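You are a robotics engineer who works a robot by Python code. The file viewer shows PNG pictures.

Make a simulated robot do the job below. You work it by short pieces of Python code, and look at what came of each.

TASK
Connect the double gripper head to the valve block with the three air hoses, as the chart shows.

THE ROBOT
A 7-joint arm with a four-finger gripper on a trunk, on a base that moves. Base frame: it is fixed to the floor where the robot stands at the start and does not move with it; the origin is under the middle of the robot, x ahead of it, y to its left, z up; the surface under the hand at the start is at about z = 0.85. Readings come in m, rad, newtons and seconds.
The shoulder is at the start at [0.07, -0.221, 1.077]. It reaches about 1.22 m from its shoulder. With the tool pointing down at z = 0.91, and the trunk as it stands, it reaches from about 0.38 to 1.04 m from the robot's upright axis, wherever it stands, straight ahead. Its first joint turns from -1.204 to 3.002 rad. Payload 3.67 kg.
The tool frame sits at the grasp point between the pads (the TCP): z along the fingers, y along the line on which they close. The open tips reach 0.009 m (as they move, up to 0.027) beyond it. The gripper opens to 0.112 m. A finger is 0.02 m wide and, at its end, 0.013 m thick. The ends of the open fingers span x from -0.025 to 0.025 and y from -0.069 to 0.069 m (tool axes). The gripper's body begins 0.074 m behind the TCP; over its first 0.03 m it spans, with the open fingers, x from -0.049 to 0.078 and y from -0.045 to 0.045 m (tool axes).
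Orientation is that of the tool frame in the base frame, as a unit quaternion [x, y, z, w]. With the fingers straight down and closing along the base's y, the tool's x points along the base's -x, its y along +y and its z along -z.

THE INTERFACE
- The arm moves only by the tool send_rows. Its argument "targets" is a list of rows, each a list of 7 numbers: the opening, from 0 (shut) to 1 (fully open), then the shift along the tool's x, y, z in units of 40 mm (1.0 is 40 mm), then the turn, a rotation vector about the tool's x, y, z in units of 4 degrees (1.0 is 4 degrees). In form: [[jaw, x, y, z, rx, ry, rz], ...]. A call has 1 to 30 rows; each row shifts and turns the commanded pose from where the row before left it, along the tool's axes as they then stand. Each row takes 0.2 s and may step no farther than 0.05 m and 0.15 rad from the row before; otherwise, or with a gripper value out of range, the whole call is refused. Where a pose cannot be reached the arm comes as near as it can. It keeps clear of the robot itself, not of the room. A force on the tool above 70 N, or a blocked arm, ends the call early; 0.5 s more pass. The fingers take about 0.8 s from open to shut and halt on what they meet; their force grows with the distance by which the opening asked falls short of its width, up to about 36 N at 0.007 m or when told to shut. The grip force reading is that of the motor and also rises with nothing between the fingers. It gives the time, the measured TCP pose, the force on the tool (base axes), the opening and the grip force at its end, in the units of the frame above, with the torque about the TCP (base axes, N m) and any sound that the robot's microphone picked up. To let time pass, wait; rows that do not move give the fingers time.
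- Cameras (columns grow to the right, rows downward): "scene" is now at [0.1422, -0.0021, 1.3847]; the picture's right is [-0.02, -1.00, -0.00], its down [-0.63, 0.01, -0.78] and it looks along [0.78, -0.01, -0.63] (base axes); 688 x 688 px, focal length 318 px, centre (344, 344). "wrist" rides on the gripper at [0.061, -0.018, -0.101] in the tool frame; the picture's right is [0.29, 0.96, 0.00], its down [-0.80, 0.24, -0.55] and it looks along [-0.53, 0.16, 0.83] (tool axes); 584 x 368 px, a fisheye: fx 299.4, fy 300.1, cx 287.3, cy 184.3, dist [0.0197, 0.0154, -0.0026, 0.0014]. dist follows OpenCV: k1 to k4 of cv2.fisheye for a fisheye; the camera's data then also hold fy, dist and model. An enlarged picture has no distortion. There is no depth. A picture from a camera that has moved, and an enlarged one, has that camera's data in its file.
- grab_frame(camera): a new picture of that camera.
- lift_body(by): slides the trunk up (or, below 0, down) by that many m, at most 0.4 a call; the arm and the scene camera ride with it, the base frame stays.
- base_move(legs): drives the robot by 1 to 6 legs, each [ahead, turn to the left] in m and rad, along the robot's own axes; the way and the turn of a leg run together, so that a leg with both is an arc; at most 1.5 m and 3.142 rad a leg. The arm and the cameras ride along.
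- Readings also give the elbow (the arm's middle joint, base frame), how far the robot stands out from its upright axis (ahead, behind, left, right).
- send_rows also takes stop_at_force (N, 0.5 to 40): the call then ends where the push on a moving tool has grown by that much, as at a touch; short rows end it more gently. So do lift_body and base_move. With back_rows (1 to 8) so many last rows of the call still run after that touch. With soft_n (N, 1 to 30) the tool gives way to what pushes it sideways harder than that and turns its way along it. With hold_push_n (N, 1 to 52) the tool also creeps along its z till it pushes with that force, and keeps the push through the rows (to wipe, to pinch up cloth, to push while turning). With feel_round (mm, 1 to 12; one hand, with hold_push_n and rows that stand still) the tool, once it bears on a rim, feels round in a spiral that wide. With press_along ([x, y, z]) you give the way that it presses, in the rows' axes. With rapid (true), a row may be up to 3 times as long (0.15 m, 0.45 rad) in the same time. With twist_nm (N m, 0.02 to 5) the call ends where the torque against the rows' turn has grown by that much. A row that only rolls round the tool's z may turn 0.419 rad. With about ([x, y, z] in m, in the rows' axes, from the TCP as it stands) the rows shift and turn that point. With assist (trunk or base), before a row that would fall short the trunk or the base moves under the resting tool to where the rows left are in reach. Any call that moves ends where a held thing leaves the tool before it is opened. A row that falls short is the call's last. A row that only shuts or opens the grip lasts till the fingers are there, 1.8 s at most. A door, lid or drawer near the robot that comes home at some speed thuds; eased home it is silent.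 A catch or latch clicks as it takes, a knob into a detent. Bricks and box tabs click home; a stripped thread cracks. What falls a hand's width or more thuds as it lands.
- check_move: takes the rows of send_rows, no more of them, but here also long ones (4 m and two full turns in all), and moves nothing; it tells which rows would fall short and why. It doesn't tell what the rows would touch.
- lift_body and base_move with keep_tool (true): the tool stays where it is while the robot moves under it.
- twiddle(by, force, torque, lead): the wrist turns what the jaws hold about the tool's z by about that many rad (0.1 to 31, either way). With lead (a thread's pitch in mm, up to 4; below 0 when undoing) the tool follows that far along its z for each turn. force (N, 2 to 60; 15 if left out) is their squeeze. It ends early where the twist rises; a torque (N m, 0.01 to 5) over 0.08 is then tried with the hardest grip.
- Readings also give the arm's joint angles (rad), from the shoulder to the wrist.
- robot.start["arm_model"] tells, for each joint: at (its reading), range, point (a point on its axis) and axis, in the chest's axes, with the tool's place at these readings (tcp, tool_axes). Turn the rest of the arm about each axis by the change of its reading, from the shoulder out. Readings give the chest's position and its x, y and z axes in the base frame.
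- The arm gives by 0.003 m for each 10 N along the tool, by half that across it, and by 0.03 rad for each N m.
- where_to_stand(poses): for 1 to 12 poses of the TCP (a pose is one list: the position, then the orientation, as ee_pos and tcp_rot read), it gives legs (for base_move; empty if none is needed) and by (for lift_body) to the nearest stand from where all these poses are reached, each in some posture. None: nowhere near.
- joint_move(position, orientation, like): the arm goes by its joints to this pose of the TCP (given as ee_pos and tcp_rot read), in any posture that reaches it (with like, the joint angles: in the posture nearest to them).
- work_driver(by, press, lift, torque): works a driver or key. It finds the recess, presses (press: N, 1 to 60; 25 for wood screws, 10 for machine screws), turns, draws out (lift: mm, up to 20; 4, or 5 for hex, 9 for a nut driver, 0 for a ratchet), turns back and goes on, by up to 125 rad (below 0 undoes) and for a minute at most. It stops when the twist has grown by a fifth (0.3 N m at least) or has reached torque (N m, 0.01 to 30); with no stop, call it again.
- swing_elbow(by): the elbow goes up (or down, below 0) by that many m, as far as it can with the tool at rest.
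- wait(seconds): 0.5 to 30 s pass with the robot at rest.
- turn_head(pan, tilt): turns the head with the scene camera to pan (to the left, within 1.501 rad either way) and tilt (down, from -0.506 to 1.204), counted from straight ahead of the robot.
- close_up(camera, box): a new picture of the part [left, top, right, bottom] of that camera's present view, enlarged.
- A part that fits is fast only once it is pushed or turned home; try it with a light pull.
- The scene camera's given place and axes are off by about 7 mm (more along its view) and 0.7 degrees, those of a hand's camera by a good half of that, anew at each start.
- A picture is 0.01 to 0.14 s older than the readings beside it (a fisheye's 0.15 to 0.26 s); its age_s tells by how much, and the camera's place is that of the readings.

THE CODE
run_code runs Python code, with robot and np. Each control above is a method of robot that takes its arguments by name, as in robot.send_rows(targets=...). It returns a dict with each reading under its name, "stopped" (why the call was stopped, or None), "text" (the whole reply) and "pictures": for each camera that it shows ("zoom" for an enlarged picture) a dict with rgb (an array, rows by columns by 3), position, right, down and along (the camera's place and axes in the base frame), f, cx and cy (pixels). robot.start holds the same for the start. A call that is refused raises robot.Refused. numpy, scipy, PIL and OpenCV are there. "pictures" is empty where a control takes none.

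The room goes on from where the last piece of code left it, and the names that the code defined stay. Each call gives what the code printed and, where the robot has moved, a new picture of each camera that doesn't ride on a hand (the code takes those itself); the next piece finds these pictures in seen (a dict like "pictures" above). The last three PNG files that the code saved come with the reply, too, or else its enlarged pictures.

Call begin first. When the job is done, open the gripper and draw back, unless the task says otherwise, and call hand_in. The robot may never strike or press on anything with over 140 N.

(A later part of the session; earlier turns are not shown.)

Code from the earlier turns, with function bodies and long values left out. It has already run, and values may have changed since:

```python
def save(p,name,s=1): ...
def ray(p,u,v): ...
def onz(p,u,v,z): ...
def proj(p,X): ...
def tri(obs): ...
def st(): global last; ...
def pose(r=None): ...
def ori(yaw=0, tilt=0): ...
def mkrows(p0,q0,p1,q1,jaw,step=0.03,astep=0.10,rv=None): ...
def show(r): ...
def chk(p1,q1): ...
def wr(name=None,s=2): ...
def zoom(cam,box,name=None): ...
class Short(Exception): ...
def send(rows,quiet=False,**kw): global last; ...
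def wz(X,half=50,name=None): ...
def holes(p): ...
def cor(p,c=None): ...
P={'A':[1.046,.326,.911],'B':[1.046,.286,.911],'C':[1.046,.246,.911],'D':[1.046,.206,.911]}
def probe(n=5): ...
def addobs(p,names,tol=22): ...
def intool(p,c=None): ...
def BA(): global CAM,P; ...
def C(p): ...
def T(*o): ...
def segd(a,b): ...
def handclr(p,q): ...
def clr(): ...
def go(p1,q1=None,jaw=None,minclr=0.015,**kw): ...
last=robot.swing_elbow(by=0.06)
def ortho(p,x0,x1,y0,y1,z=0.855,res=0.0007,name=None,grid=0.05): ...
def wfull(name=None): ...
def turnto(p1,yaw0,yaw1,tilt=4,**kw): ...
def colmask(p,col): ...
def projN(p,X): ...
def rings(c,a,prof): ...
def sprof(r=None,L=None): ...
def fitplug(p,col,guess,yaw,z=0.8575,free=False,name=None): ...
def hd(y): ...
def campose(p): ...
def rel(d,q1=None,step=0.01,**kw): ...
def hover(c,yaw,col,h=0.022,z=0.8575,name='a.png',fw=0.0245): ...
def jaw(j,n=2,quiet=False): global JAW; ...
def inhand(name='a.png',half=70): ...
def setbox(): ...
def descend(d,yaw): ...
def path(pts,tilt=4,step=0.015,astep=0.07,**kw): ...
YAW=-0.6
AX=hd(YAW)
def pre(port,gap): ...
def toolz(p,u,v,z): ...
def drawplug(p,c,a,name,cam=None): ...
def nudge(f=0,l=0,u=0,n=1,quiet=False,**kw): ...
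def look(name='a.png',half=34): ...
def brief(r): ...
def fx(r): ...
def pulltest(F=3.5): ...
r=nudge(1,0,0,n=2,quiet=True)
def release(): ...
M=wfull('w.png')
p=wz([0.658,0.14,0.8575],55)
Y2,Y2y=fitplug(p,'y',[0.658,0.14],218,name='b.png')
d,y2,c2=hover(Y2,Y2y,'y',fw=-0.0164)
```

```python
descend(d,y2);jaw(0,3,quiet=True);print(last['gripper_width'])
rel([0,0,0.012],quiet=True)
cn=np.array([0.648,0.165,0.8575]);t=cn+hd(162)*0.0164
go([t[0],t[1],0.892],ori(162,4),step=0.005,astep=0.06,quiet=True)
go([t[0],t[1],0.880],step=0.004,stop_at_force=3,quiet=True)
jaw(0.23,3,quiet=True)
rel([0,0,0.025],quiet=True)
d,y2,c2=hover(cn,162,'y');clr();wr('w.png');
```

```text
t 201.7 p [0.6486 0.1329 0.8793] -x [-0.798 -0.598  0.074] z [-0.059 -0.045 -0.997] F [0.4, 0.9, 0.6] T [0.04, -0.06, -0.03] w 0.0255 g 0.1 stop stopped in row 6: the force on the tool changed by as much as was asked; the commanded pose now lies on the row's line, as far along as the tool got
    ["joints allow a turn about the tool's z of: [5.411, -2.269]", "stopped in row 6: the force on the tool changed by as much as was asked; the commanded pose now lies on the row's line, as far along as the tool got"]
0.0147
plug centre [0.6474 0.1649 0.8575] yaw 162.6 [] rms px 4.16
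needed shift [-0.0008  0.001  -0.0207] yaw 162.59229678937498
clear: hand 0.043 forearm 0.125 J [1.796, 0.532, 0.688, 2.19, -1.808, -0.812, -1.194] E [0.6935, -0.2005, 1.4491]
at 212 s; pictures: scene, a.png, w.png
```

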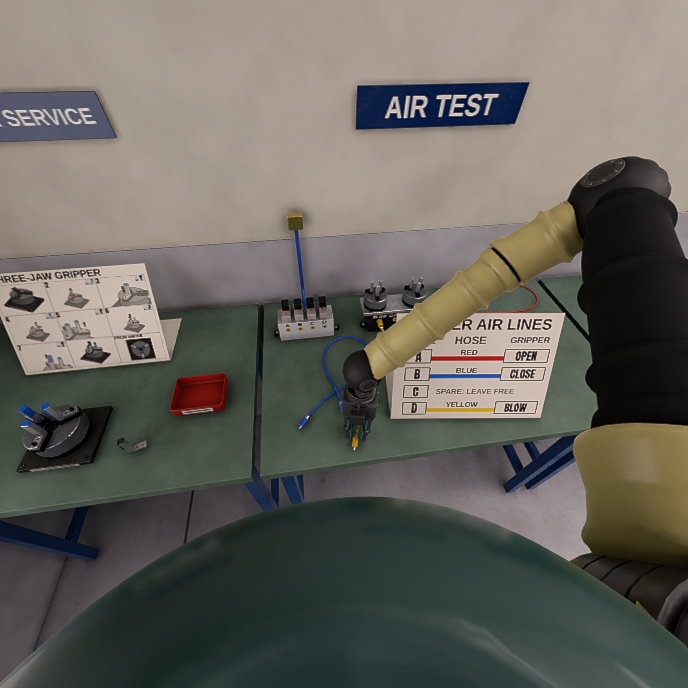

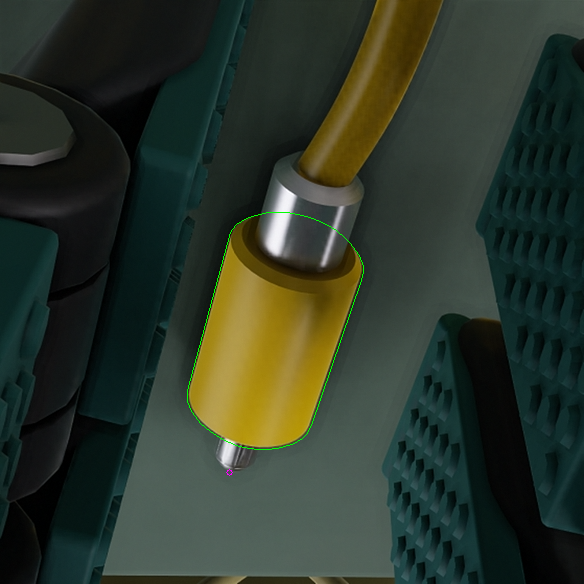

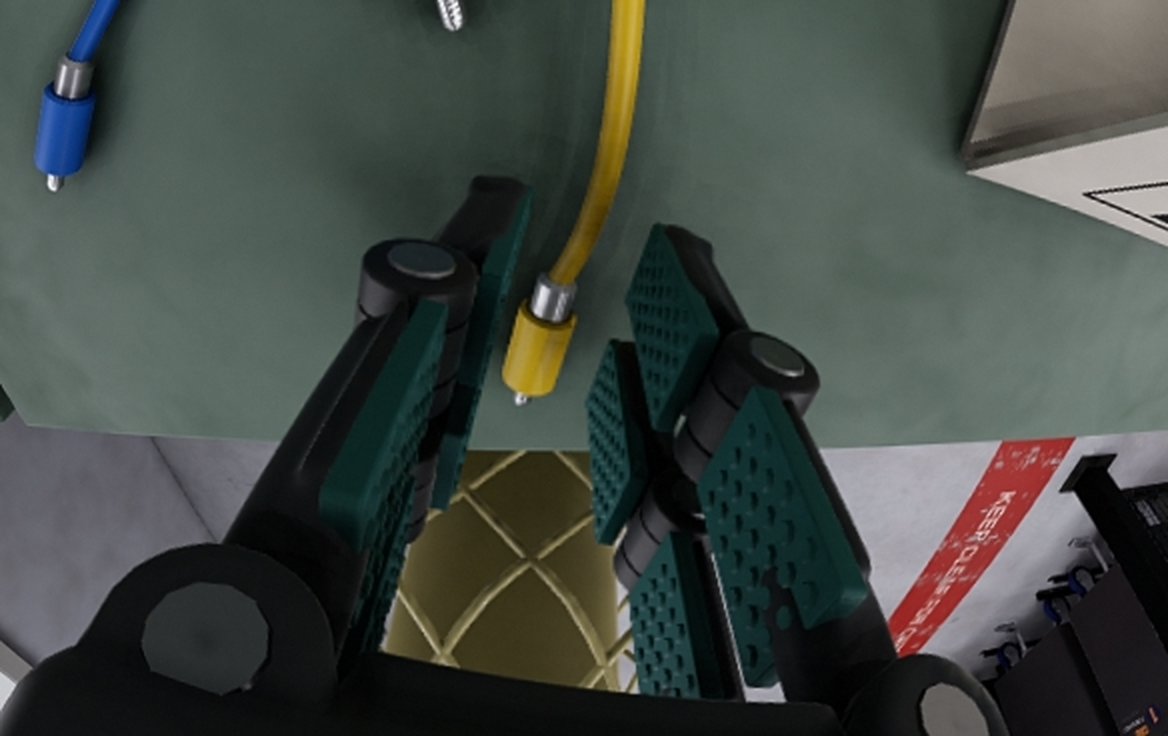

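```python
def grab(d,y):
    descend(d,y);jaw(0,3,quiet=True);zp=pose()[0][2];setbox()
    rel([0,0,0.025],quiet=True);print('pick z',zp,'w',last['gripper_width']);return zp
ZP=grab(d,y2);I1=inhand('a.png')
last=robot.swing_elbow(by=0.05);clr()
TIP=np.array([-0.043,0.0005,0.025])
def pre(port,gap):
    t=P[port]-AX*gap-ori(YAW,4).apply(TIP);t[2]=0.9222;return t
t=pre('D',0.006);print(t)
path([(0.70,0.27,0.97,130),(0.80,0.35,0.99,90),(0.91,0.32,0.98,40),(0.965,0.22,0.94,YAW),(t[0],t[1],t[2],YAW)])
st();L=look('b.png')
```

```text
t 214.1 p [0.67   0.1572 0.8786] -x [-0.95   0.304  0.071] z [-0.067  0.023 -0.997] F [-0.2, 0.6, 0.9] T [-0.03, -0.01, 0.02] w 0.0251 g 0.0 stop stopped in row 5: the force on the tool changed by as much as was asked; the commanded pose now lies on the row's line, as far along as the tool got
    ["joints allow a turn about the tool's z of: [4.363, -3.142]", "stopped in row 5: the force on the tool changed by as much as was asked; the commanded pose now lies on the row's line, as far along as the tool got"]
pick z 0.8803 w 0.0149
clear: hand 0.046 forearm 0.132 J [1.897, 0.41, 0.555, 2.196, -1.775, -0.658, -1.159] E [0.7056, -0.148, 1.5015]
[0.9858 0.1978 0.9222]
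t 228.2 p [0.9861 0.1966 0.9237] -x [ 0.997 -0.008  0.076] z [ 0.076 -0.002 -0.997] F [0.4, 0.4, -0.3] T [-0.01, 0.01, 0.01] w 0.0149 g 36.0 stop None
    ["joints allow a turn about the tool's z of: [3.142, -4.014]"]
clear: hand 0.124 forearm 0.114 J [1.836, 0.236, 0.627, 1.503, -1.206, -0.717, 1.012] E [0.7423, -0.0563, 1.4823]
at 229 s; pictures: scene, a.png, b.png
```

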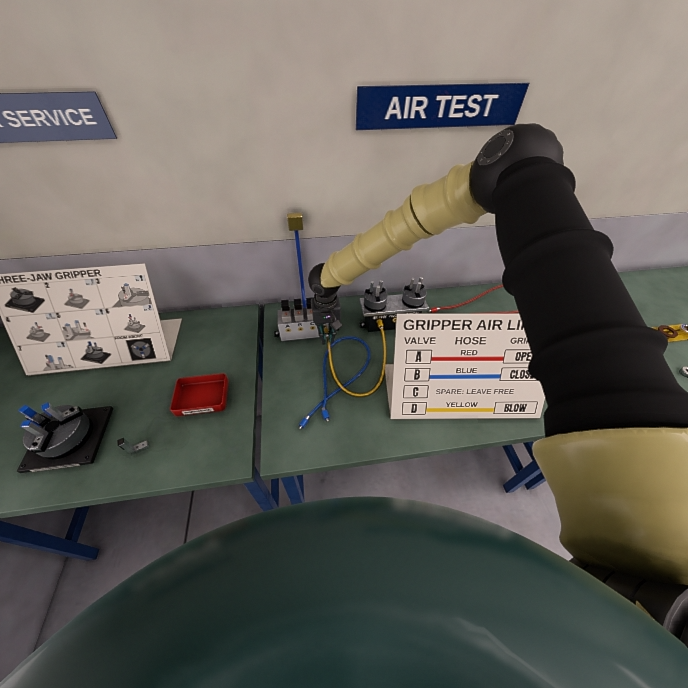

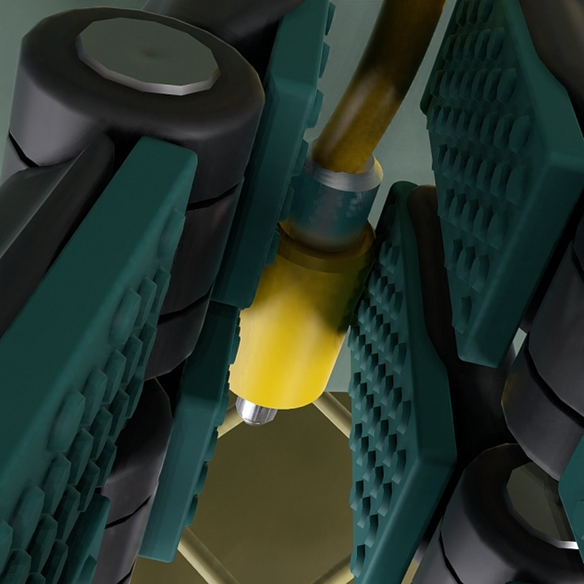

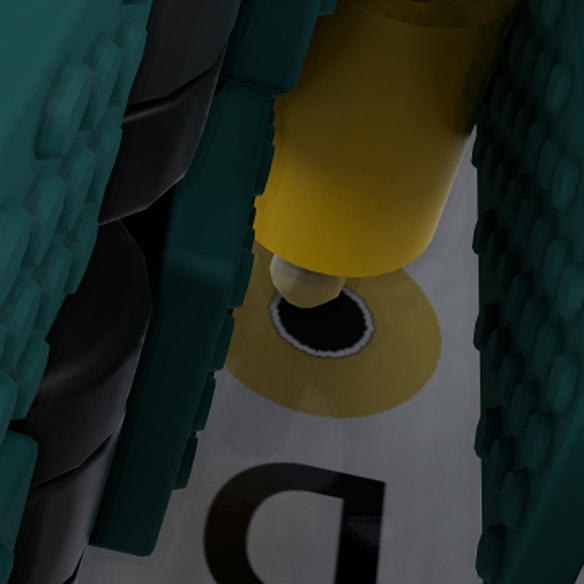

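```python
nudge(2,1.9,-0.7,n=2,quiet=True);st();L1=look('a.png')
r=nudge(6,0,0,n=8,stop_at_force=6,quiet=True);brief(st());L2=look('b.png')
```

```text
[0.9931 0.1988 0.9213] F [-3.58, -1.53, 0.67] T [-0.05, 0.04, -0.07] w 0.0149 []
at 232 s; pictures: scene, a.png, b.png
```

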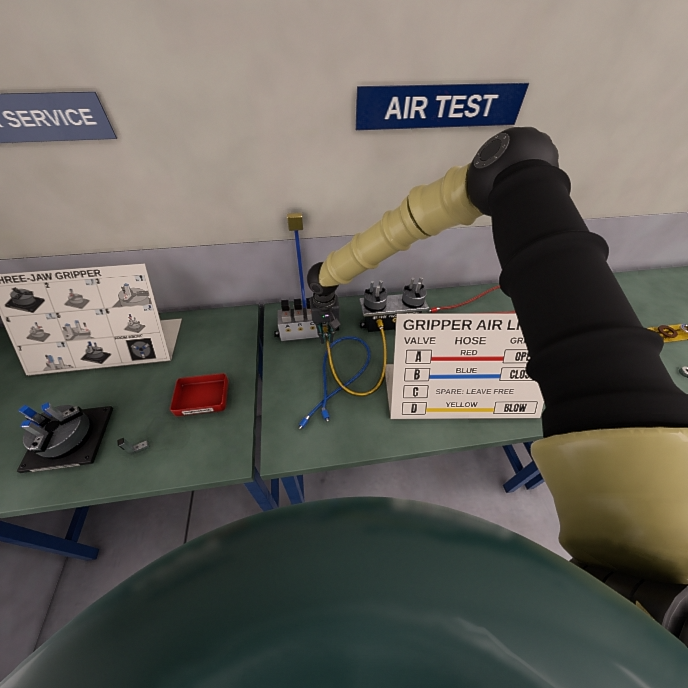

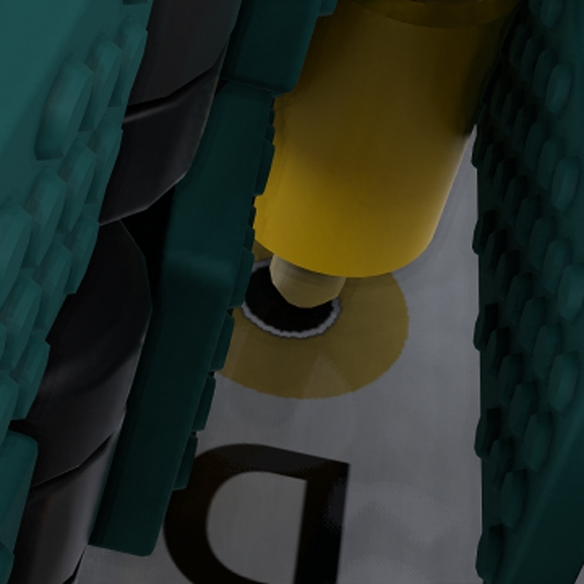

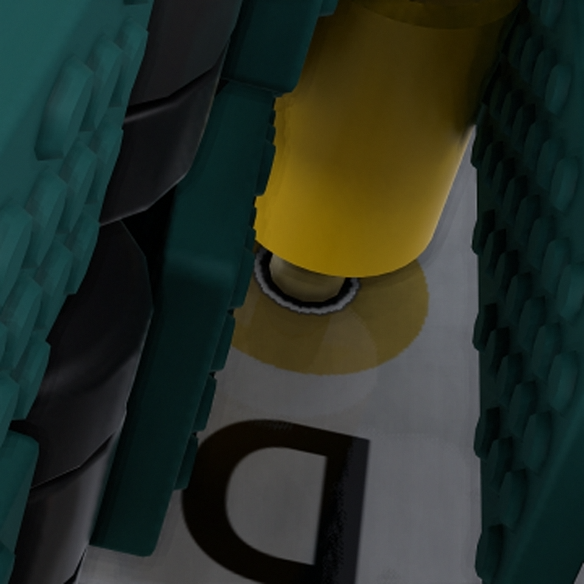

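```python
def push():
    for i in range(9):
        r=nudge(2,0,0,n=3,quiet=True);brief(r)
        if 'heard' in r['text']: return True
        if fx(r)<-24: return False
    return False
nudge(0,-0.5,0,quiet=True)
ok=push();print(ok)
if ok: pulltest()
L2=look('b.png',50)
```

```text
[0.9936 0.1986 0.9217] F [-7.3, -1.3, 1.0] T [-0.03, 0.08, -0.1] w 0.0149 []
[0.9945 0.1982 0.9228] F [-9.9, -1.7, -0.2] T [-0.04, 0.25, -0.06] w 0.0149 []
[0.9957 0.1979 0.9219] F [-13.4, -2.3, 0.4] T [-0.04, 0.32, -0.09] w 0.0149 []
[0.9963 0.198  0.922 ] F [-15.4, -2.0, -0.2] T [-0.03, 0.38, -0.09] w 0.0149 []
[0.9998 0.1994 0.9216] F [-13.5, -1.5, 0.2] T [-0.03, 0.28, -0.08] w 0.0149 ['heard: snap']
True
[0.9997 0.1993 0.9215] F [-8.4, 0.1, -1.5] T [-0.01, 0.21, 0.0] w 0.0149 []
[0.9997 0.1993 0.9214] F [-3.6, -0.9, -2.5] T [-0.05, 0.13, -0.03] w 0.0149 []
[0.9996 0.1993 0.9213] F [0.2, 0.3, -1.4] T [0.01, 0.08, -0.01] w 0.0149 []
[0.9996 0.1992 0.9213] F [-1.7, -0.1, -3.1] T [0.0, 0.12, 0.02] w 0.0149 []
[0.9995 0.1992 0.9211] F [4.8, 1.5, -2.0] T [0.02, 0.03, 0.04] w 0.0149 []
[0.9995 0.1992 0.9211] F [4.25, 0.52, -2.54] T [0.03, 0.04, 0.03] w 0.0149 []
at 240 s; pictures: scene, b.png
```

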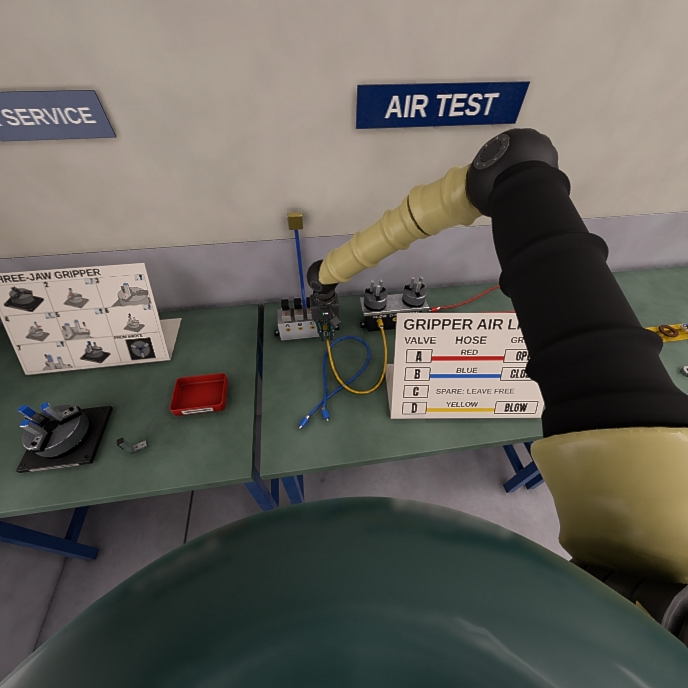

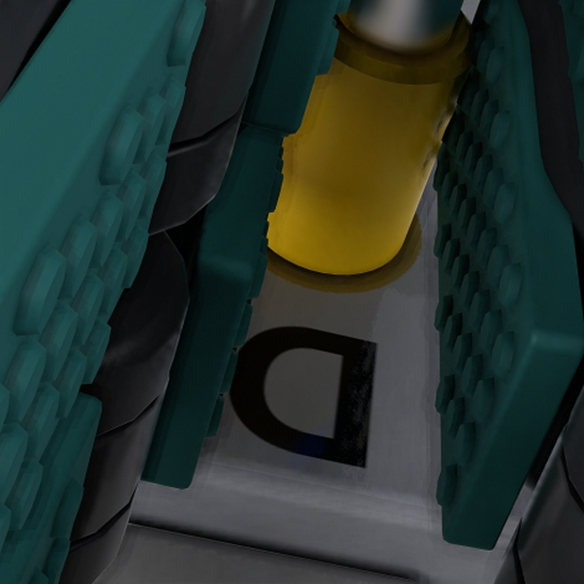

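```python
release()
go([0.95,0.22,1.06],ori(0,0),quiet=True)
go([0.82,0.20,1.20],ori(0,-28),quiet=True,jaw=1.0);setbox();clr()
st();M=zoom('wrist',[110,0,478,368]);M['ee']=pose()
ortho(C(M),0.58,1.08,-0.08,0.45,name='a.png',res=0.0006);
zoom('scene',[255,290,425,460],'b.png');
```

```text
clear: hand 0.107 forearm 0.283 J [2.124, 0.422, 0.852, 1.74, -0.681, -1.368, 0.86] E [0.6643, -0.147, 1.6089]
at 248 s; pictures: scene, a.png, b.png
```

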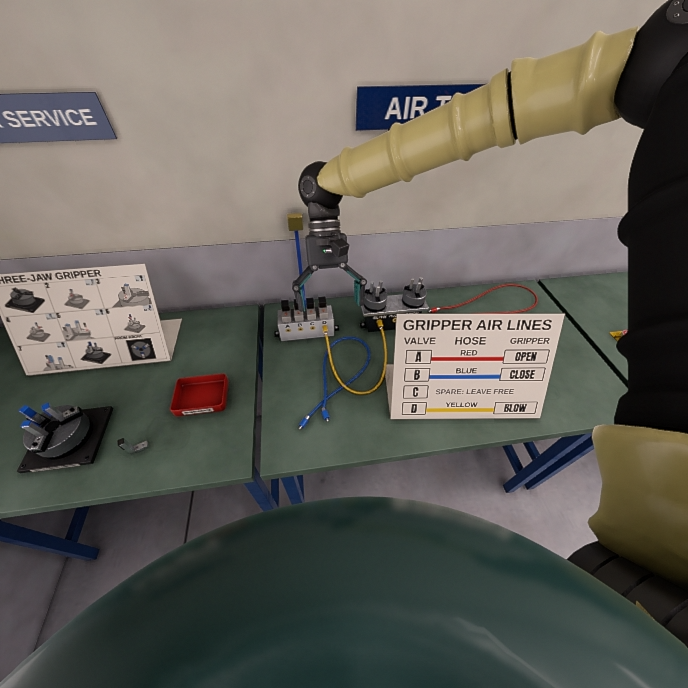

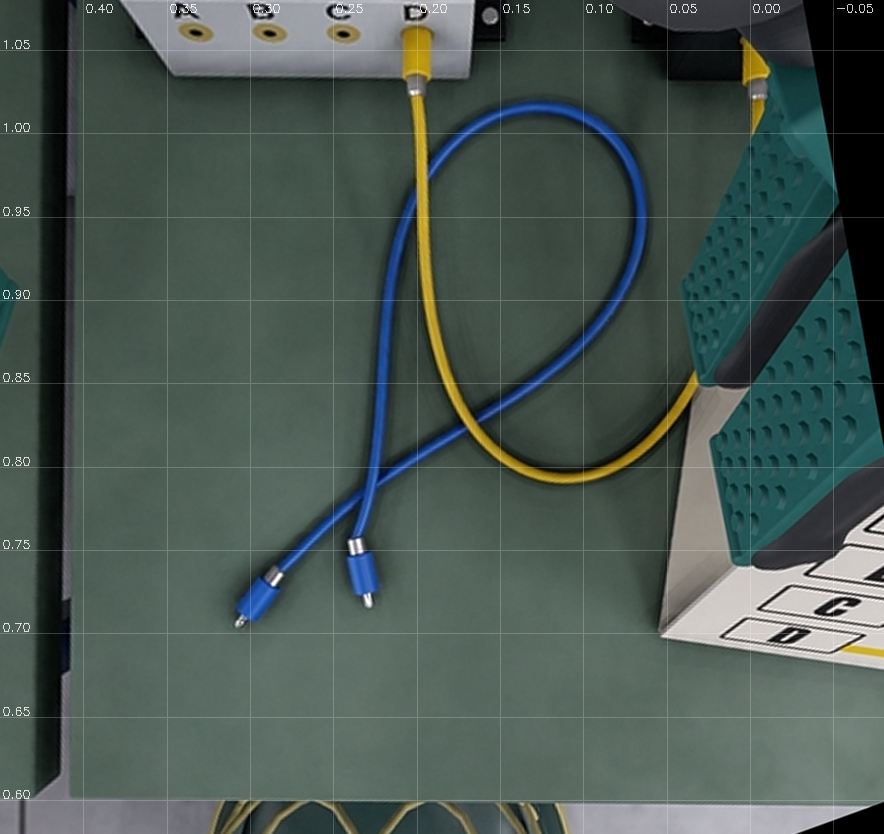

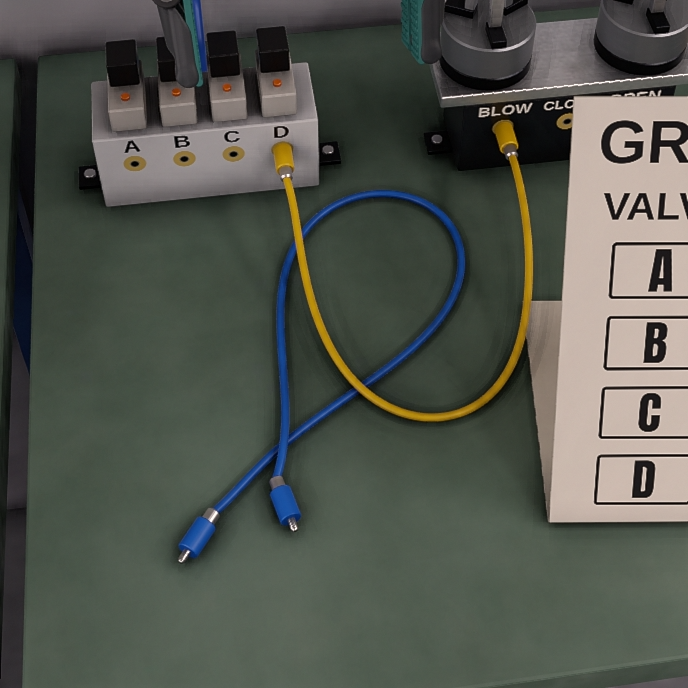

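```python
go([0.82,0.25,1.08],ori(0,4),quiet=True,jaw=0.5);setbox()
path([(0.80,0.26,1.04,90),(0.76,0.235,0.97,186)],step=0.03,astep=0.12,quiet=True)
st();p=wz([0.734,0.231,0.8575],55);B1,B1y=fitplug(p,'b',[0.734,0.231],188,name='b.png')
jaw(0.23,quiet=True);setbox()
d,y2,c2=hover(B1,B1y,'b',fw=-0.0125);clr()
```

```text
clear: hand 0.133 forearm 0.154 J [1.861, 0.401, 0.829, 2.012, -1.487, -0.909, -1.796] E [0.7153, -0.136, 1.4909]
plug centre [0.7371 0.2323 0.8575] yaw 192.4 [] rms px 1.30
plug centre [0.7389 0.2332 0.8575] yaw 192.0 [] rms px 1.56
needed shift [ 0.0007  0.0006 -0.0211] yaw 192.02702327952434
clear: hand 0.129 forearm 0.126 J [1.77, 0.363, 0.764, 2.025, -1.646, -0.85, -1.777] E [0.7306, -0.1188, 1.4464]
at 258 s; pictures: scene, b.png, a.png
```

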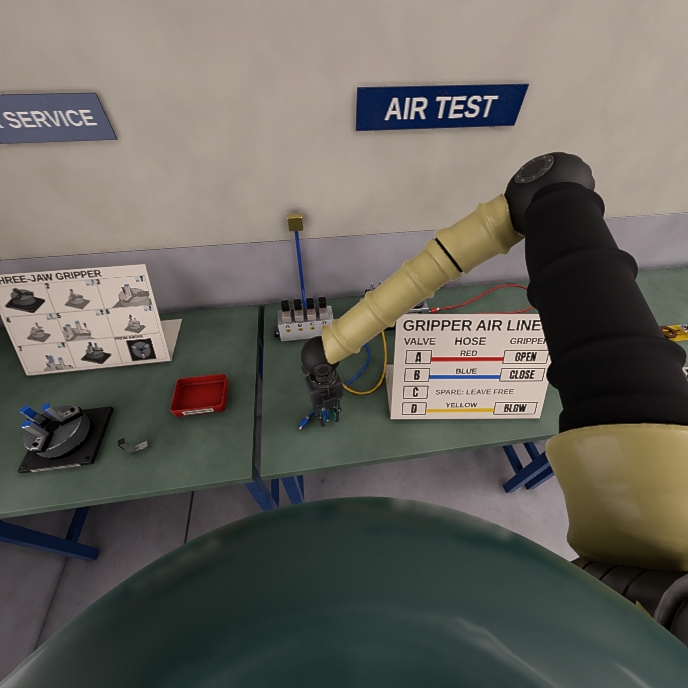

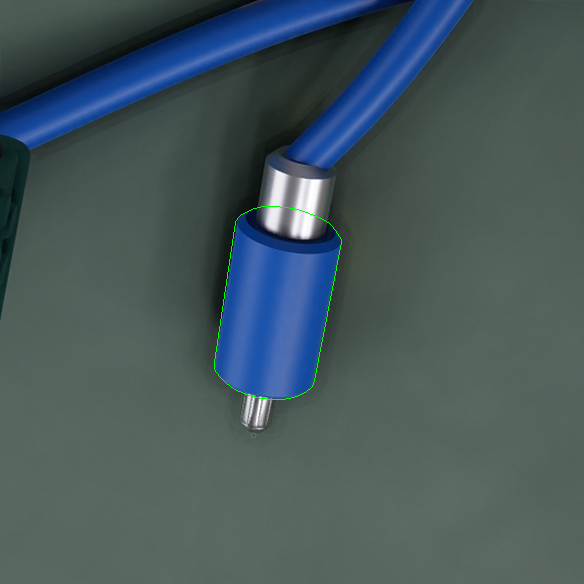

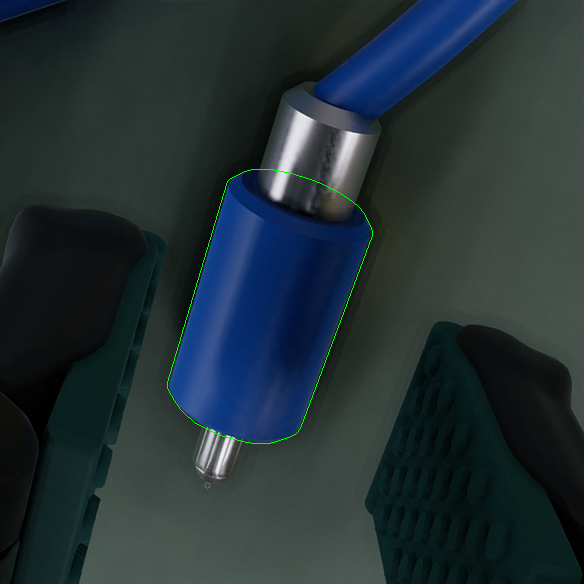

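```python
descend(d,y2);jaw(0,3,quiet=True);print(last['gripper_width'])
rel([0,0,0.03],quiet=True)
cn=np.array([0.765,0.355,0.8575]);t=cn+hd(143)*0.0125
path([(0.735,0.29,0.915,165),(t[0],t[1],0.90,143)],step=0.01,quiet=True)
go([t[0],t[1],0.880],step=0.004,stop_at_force=3,quiet=True)
jaw(0.23,3,quiet=True)
rel([0,0,0.025],quiet=True)
d,y2,c2=hover(cn,143,'b');clr();wr('w.png');
```

```text
t 260.4 p [0.7241 0.2301 0.879 ] -x [-0.976 -0.209  0.066] z [-0.065 -0.011 -0.998] F [-0.1, 1.2, 0.5] T [0.0, -0.02, -0.01] w 0.0248 g 0.0 stop stopped in row 5: the force on the tool changed by as much as was asked; the commanded pose now lies on the row's line, as far along as the tool got
    ["joints allow a turn about the tool's z of: [4.887, -1.222]", "stopped in row 5: the force on the tool changed by as much as was asked; the commanded pose now lies on the row's line, as far along as the tool got"]
0.0149
clear: hand 0.222 forearm 0.170 J [1.7, 0.18, 0.881, 1.841, -1.55, -0.852, -0.915] E [0.7574, -0.0223, 1.4233]
t 268.9 p [0.756  0.3623 0.8806] -x [-0.798  0.599  0.071] z [-0.058  0.04  -0.997] F [-0.4, -0.9, 0.7] T [-0.04, 0.01, -0.02] w 0.0149 g 35.8 stop stopped in row 5: the force on the tool changed by as much as was asked; the commanded pose now lies on the row's line, as far along as the tool got
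    ["joints allow a turn about the tool's z of: [4.887, -2.094]", "stopped in row 5: the force on the tool changed by as much as was asked; the commanded pose now lies on the row's line, as far along as the tool got"]
plug centre [0.7646 0.3529 0.8575] yaw 143.4 [] rms px 3.15
needed shift [ 0.0003 -0.0022 -0.0222] yaw 143.3716777053445
clear: hand 0.202 forearm 0.157 J [1.702, 0.208, 0.867, 1.799, -1.513, -0.848, -0.995] E [0.7527, -0.037, 1.4292]
at 272 s; pictures: scene, a.png, w.png
```

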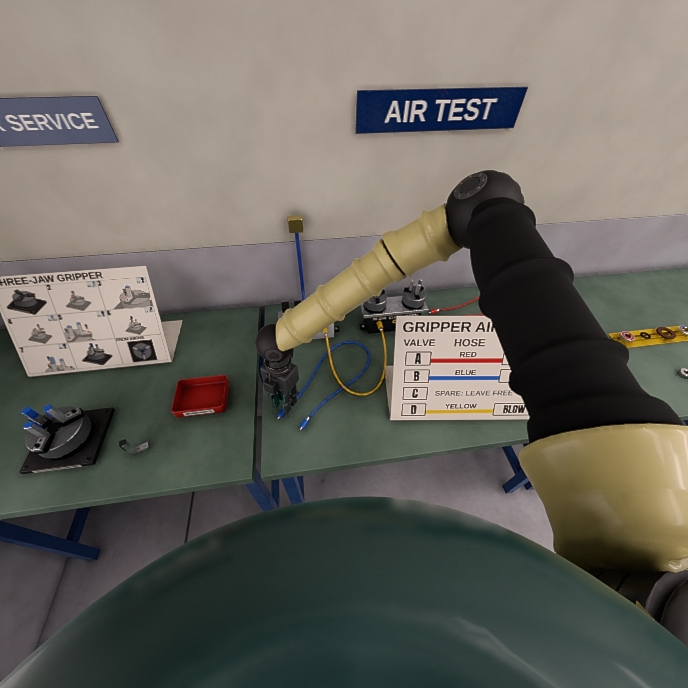

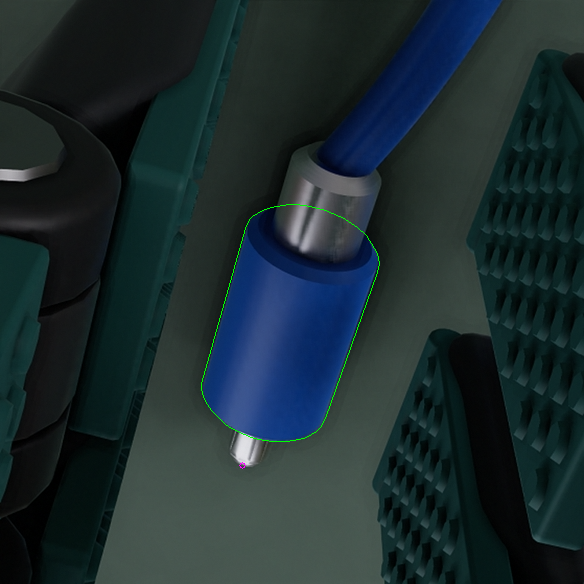

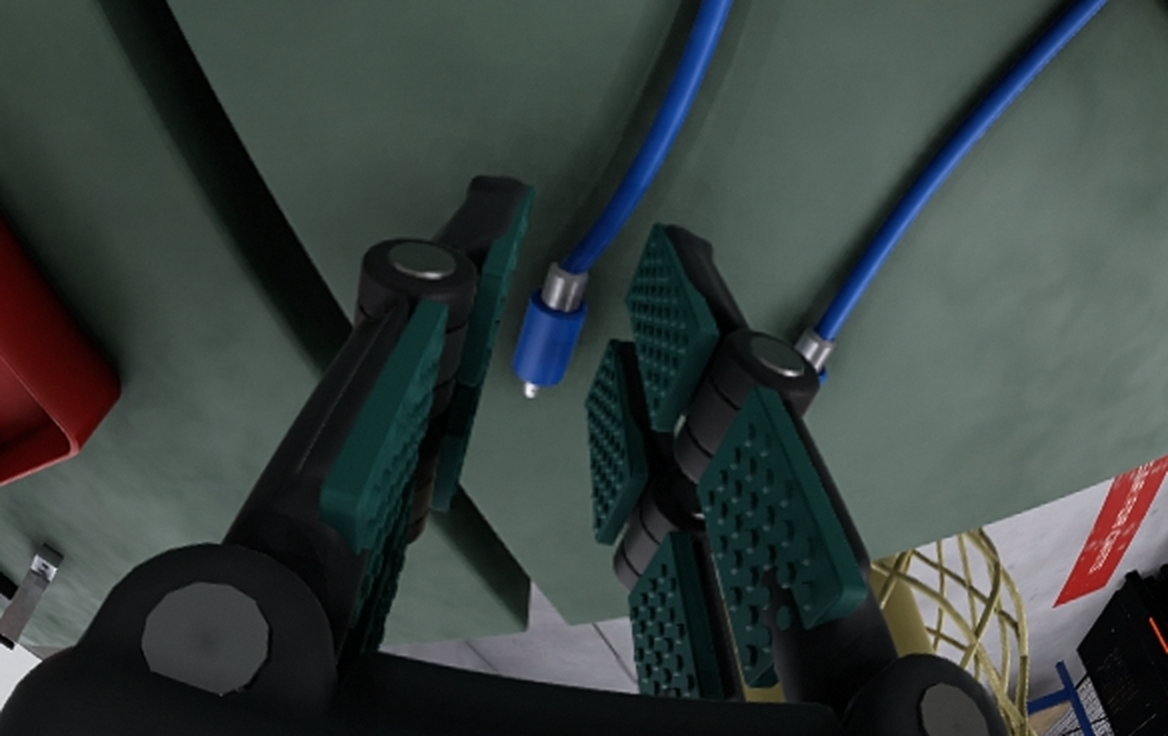

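```python
jaw(0.29,quiet=True)
ZP=grab(d,y2);I1=inhand('a.png')
path([(0.78,0.42,0.97,125),(0.80,0.52,1.06,105)],step=0.012)
zoom('scene',[215,270,415,470],'b.png');
chk([0.80,0.62,1.20],ori(100,4))
```

```text
t 275.9 p [0.784  0.3392 0.8785] -x [-0.803  0.592  0.063] z [-0.051  0.038 -0.998] F [0.4, 0.9, 0.2] T [-0.04, 0.0, -0.01] w 0.0323 g 0.0 stop stopped in row 5: the force on the tool changed by as much as was asked; the commanded pose now lies on the row's line, as far along as the tool got
    ["joints allow a turn about the tool's z of: [4.014, -1.92]", "stopped in row 5: the force on the tool changed by as much as was asked; the commanded pose now lies on the row's line, as far along as the tool got"]
pick z 0.8791 w 0.0154
t 283.1 p [0.7978 0.5189 1.0605] -x [-0.262  0.962  0.072] z [-0.017  0.071 -0.997] F [0.3, -0.1, 0.1] T [0.02, -0.03, -0.01] w 0.0154 g 36.0 stop None
    ["joints allow a turn about the tool's z of: [3.491, -2.618]"]
clear: hand 0.391 forearm 0.329 J [1.868, -0.019, 1.059, 1.653, -1.251, -0.983, -0.339] E [0.7424, 0.0838, 1.5087]
every row is in reach
at 284 s; pictures: scene, a.png, b.png
```

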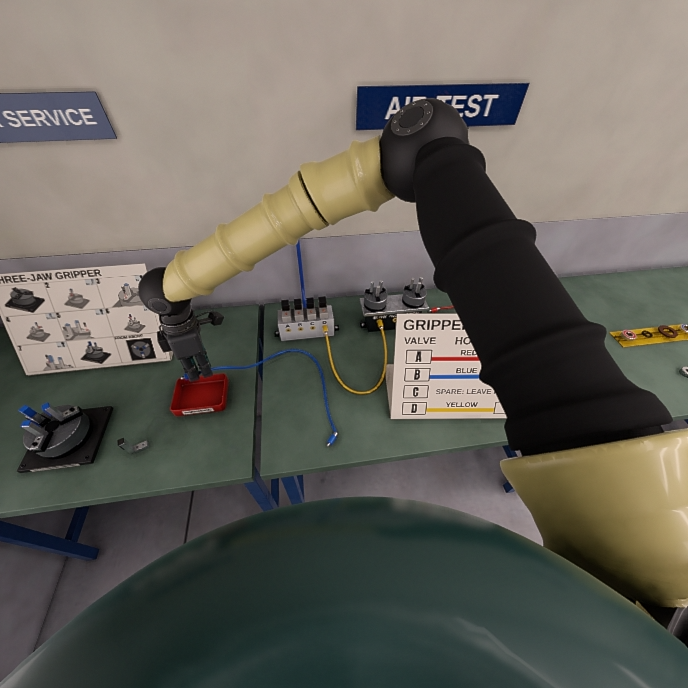

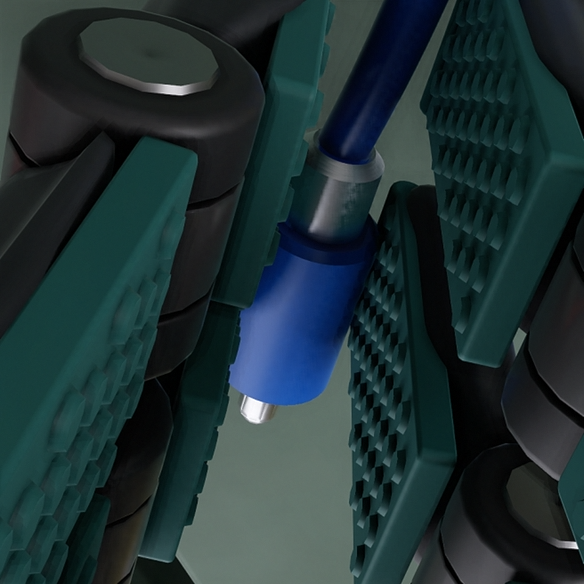

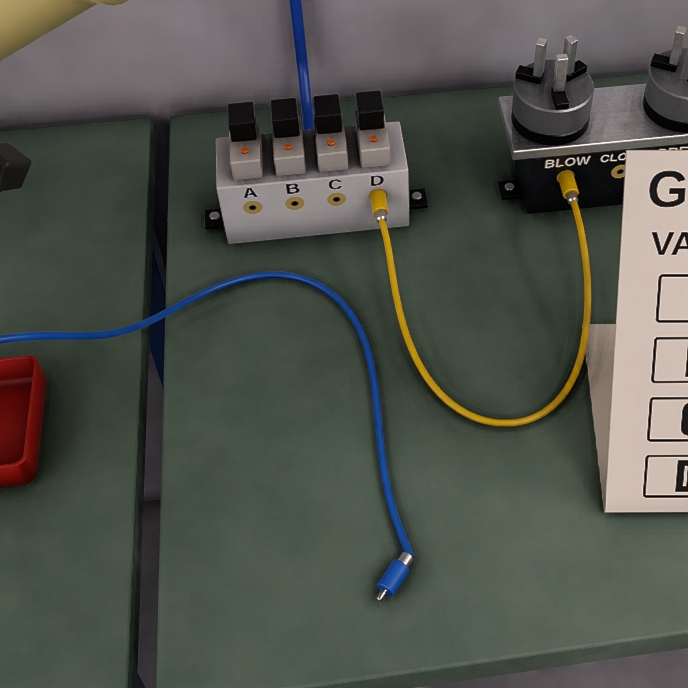

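```python
path([(0.93,0.47,1.12,65),(0.99,0.32,1.18,20),(0.99,0.14,1.18,0)],step=0.012)
zoom('scene',[255,290,425,460],'a.png');
last=robot.swing_elbow(by=0.06);clr()
path([(0.985,0.02,1.14,YAW),(0.98,-0.04,1.05,YAW)],step=0.01)
zoom('scene',[255,290,425,460],'b.png');
```

```text
t 293.4 p [0.9898 0.1369 1.1767] -x [ 0.998 -0.     0.064] z [ 0.064  0.006 -0.998] F [0.3, -1.0, -0.9] T [-0.04, -0.02, 0.0] w 0.0154 g 35.5 stop None
    ["joints allow a turn about the tool's z of: [3.142, -3.84]"]
clear: hand 0.138 forearm 0.275 J [2.154, 0.424, 0.726, 1.623, -1.04, -1.0, 0.831] E [0.6558, -0.1515, 1.6196]
clear: hand 0.137 forearm 0.275 J [2.262, 0.283, 0.51, 1.623, -0.789, -0.852, 0.688] E [0.6499, -0.0846, 1.676]
t 299.9 p [ 0.9791 -0.038   1.0491] -x [ 0.997 -0.02   0.072] z [ 0.072 -0.003 -0.997] F [-1.0, -0.2, -0.9] T [0.0, -0.07, -0.04] w 0.0154 g 35.9 stop None
    ["joints allow a turn about the tool's z of: [3.84, -3.665]"]
clear: hand 0.050 forearm 0.146 J [2.159, 0.461, 0.337, 1.642, -0.909, -0.679, 0.564] E [0.6507, -0.1773, 1.6101]
at 300 s; pictures: scene, a.png, b.png
```

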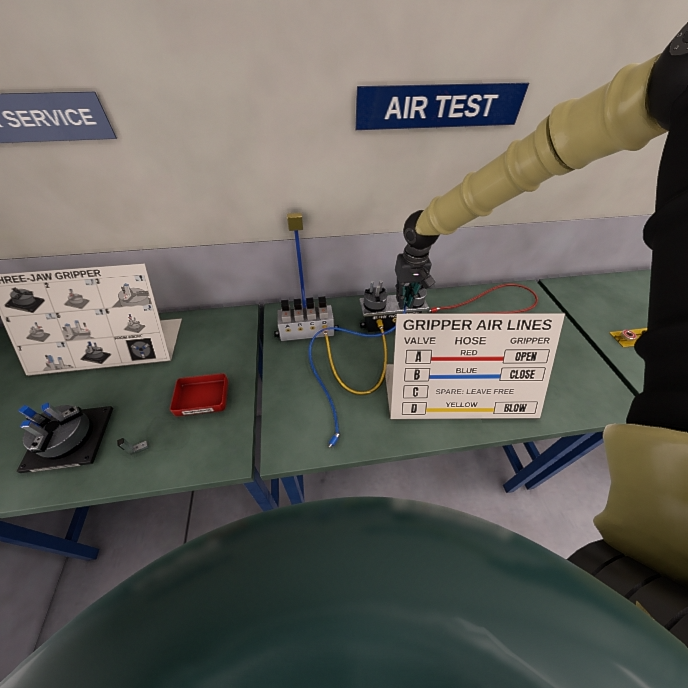

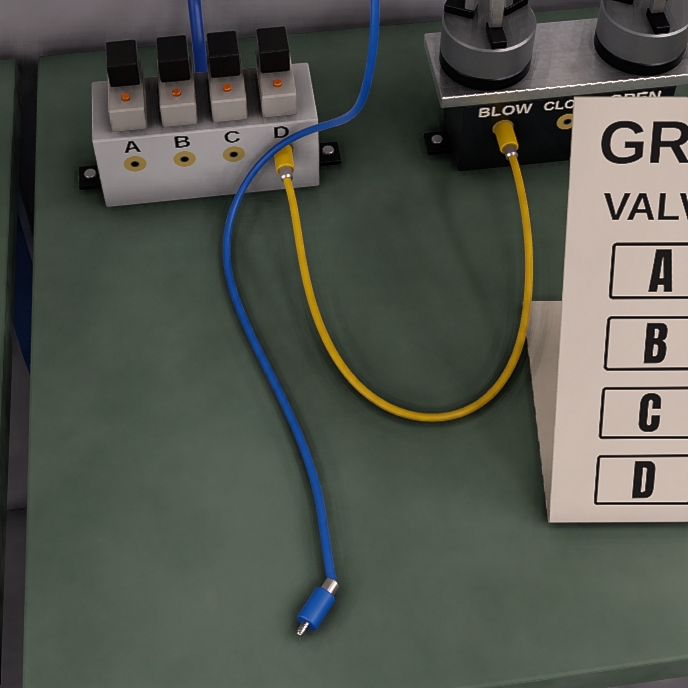

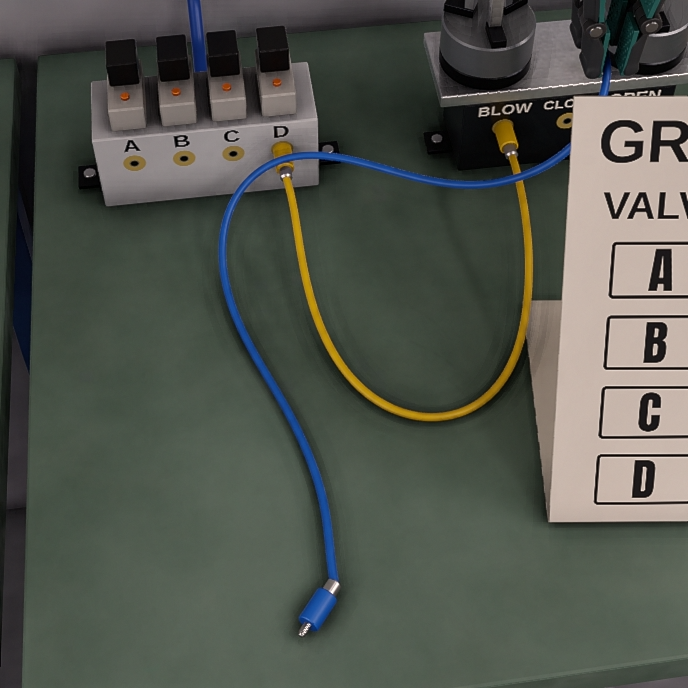

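```python
TIP=np.array([-0.044,0.0005,0.025])
t=pre('CLOSE',0.006);t[2]=0.9215;print(t)
path([(0.978,-0.042,0.95,YAW),(t[0],t[1],t[2],YAW)],step=0.008)
st();L=look('b.png');zoom('scene',[255,290,425,460],'a.png');
```

```text
[ 0.9817 -0.0424  0.9215]
t 303.5 p [ 0.9833 -0.0431  0.9223] -x [ 0.997 -0.01   0.072] z [ 0.072 -0.    -0.997] F [-0.3, -0.3, -0.9] T [-0.01, 0.01, -0.03] w 0.0154 g 36.0 stop None
    ["joints allow a turn about the tool's z of: [3.84, -3.665]"]
clear: hand 0.058 forearm 0.070 J [1.958, 0.424, 0.325, 1.546, -0.949, -0.55, 0.572] E [0.6944, -0.161, 1.5218]
at 304 s; pictures: scene, b.png, a.png
```

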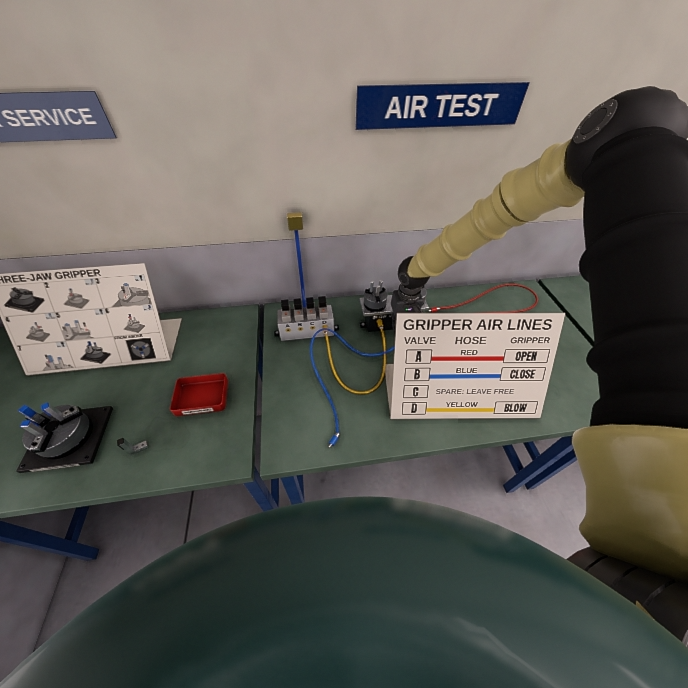

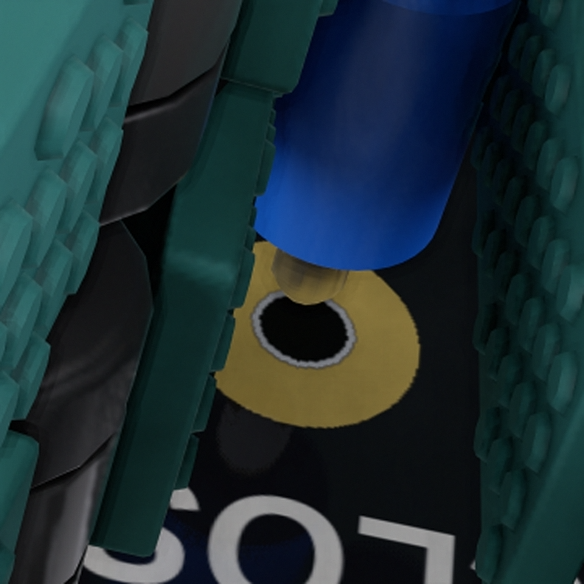

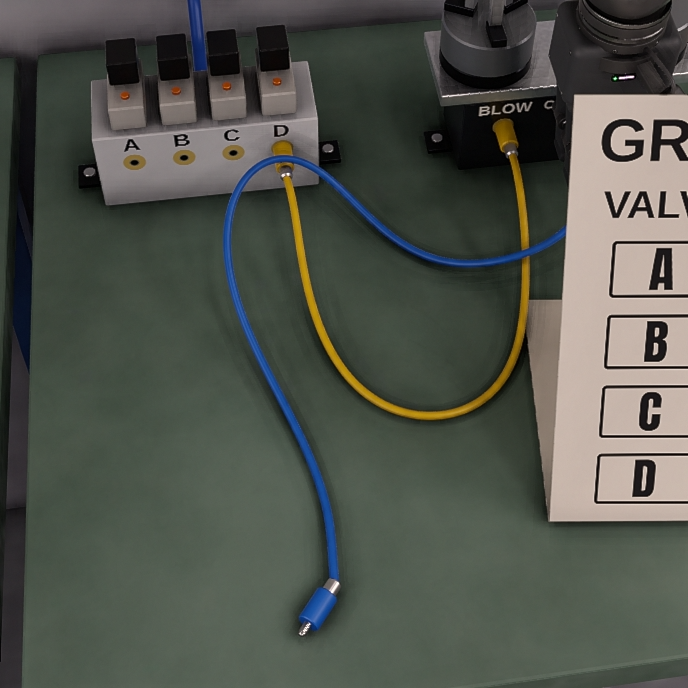

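```python
nudge(2,0.4,0,n=2,quiet=True)
r=nudge(6.5,0,0,n=8,stop_at_force=6,quiet=True);brief(st());L2=look('b.png')
```

```text
[ 0.9887 -0.0425  0.9217] F [-2.62, 1.55, -1.1] T [0.05, 0.11, 0.05] w 0.0154 []
at 307 s; pictures: scene, b.png
```

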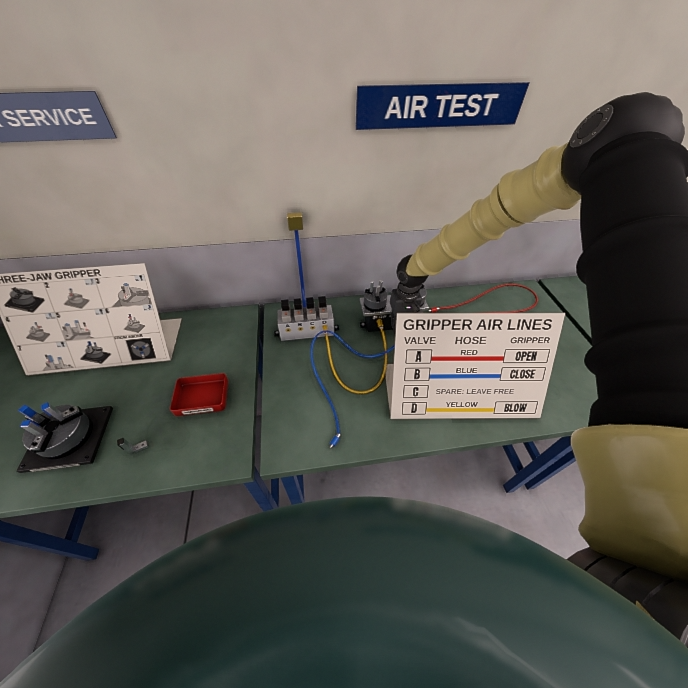

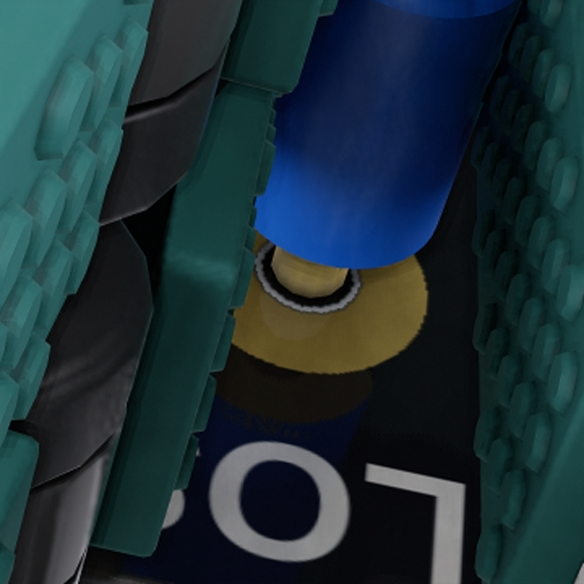

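```python
nudge(0,0.4,-0.3,quiet=True)
ok=push();print(ok)
if ok: pulltest()
L2=look('b.png',50)
```

```text
[ 0.9907 -0.0416  0.9216] F [-4.5, 0.2, -0.4] T [-0.01, 0.14, -0.03] w 0.0154 []
[ 0.9925 -0.0415  0.9217] F [-7.1, -2.3, 0.4] T [-0.04, 0.2, -0.07] w 0.0154 []
[ 0.9925 -0.042   0.9229] F [-12.1, -0.2, -0.2] T [0.03, 0.25, 0.02] w 0.0154 []
[ 0.9931 -0.0424  0.9222] F [-13.0, -1.7, 2.0] T [-0.05, 0.26, -0.14] w 0.0154 []
[ 0.9962 -0.042   0.9227] F [-11.0, -2.0, 2.3] T [-0.01, 0.18, -0.12] w 0.0149 ['heard: snap']
True
[ 0.9962 -0.0421  0.9227] F [-8.3, 0.7, -0.1] T [-0.01, 0.13, 0.02] w 0.0149 []
[ 0.9962 -0.042   0.9226] F [-6.1, -1.9, 0.2] T [-0.01, 0.12, -0.13] w 0.0149 []
[ 0.9962 -0.0421  0.9225] F [-3.0, -1.2, -1.1] T [-0.04, 0.13, -0.09] w 0.0149 []
[ 0.9961 -0.0421  0.9224] F [2.0, -2.8, -1.7] T [-0.05, 0.03, -0.05] w 0.0149 []
[ 0.9961 -0.0421  0.9223] F [5.2, -2.9, -1.3] T [-0.03, -0.02, -0.12] w 0.0149 []
[ 0.996  -0.0421  0.9223] F [4.38, -2.34, -1.58] T [-0.02, -0.01, -0.13] w 0.0149 []
at 315 s; pictures: scene, b.png
```

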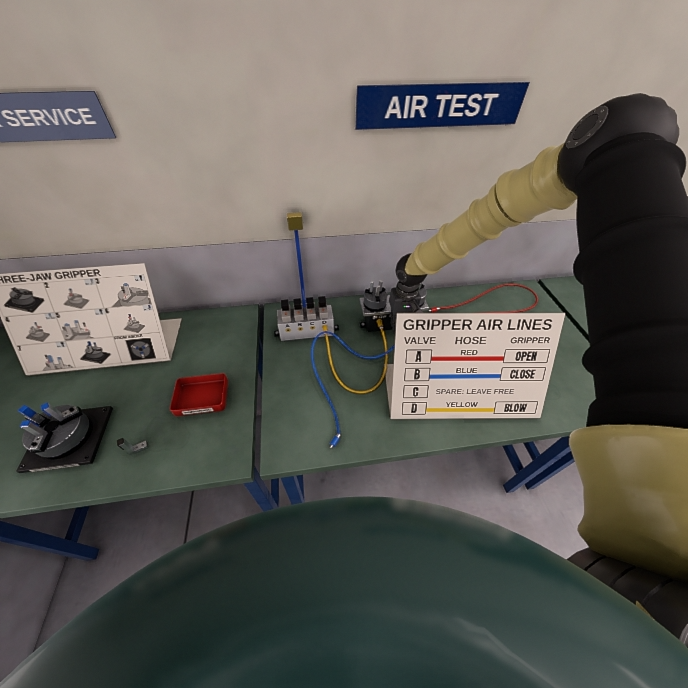

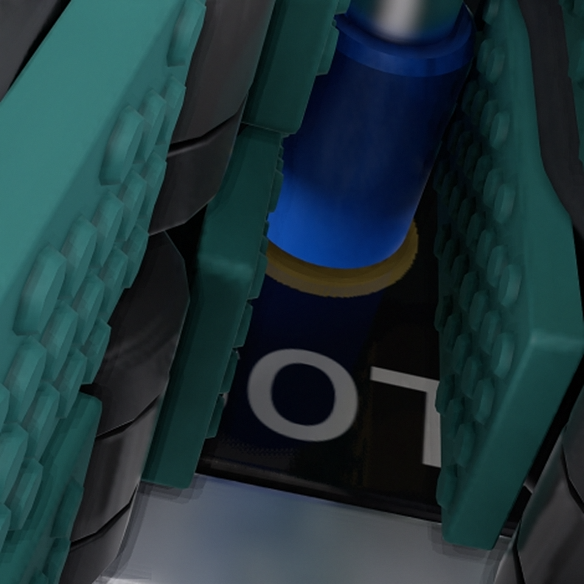

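```python
release()
path([(0.985,-0.04,1.02,0),(0.98,0.10,1.04,0),(0.95,0.22,1.05,0),(0.84,0.26,1.05,70),(0.69,0.21,0.97,150)],step=0.03,astep=0.12)
jaw(0.6,quiet=True);setbox();st()
M=wfull('w.png')
ortho(C(M),0.58,0.85,0.05,0.35,name='a.png',res=0.0005);
```

```text
t 326.8 p [0.6896 0.2126 0.9679] -x [-0.862  0.503  0.067] z [-0.057  0.036 -0.998] F [0.1, 0.5, 0.5] T [-0.01, -0.01, -0.04] w 0.0278 g 0.0 stop None
    ["joints allow a turn about the tool's z of: [6.109, -1.92]"]
clear: hand 0.102 forearm 0.179 J [2.014, 0.312, 0.609, 2.189, -1.564, -0.637, -0.988] E [0.7034, -0.0988, 1.5662]
at 328 s; pictures: scene, w.png, a.png
```

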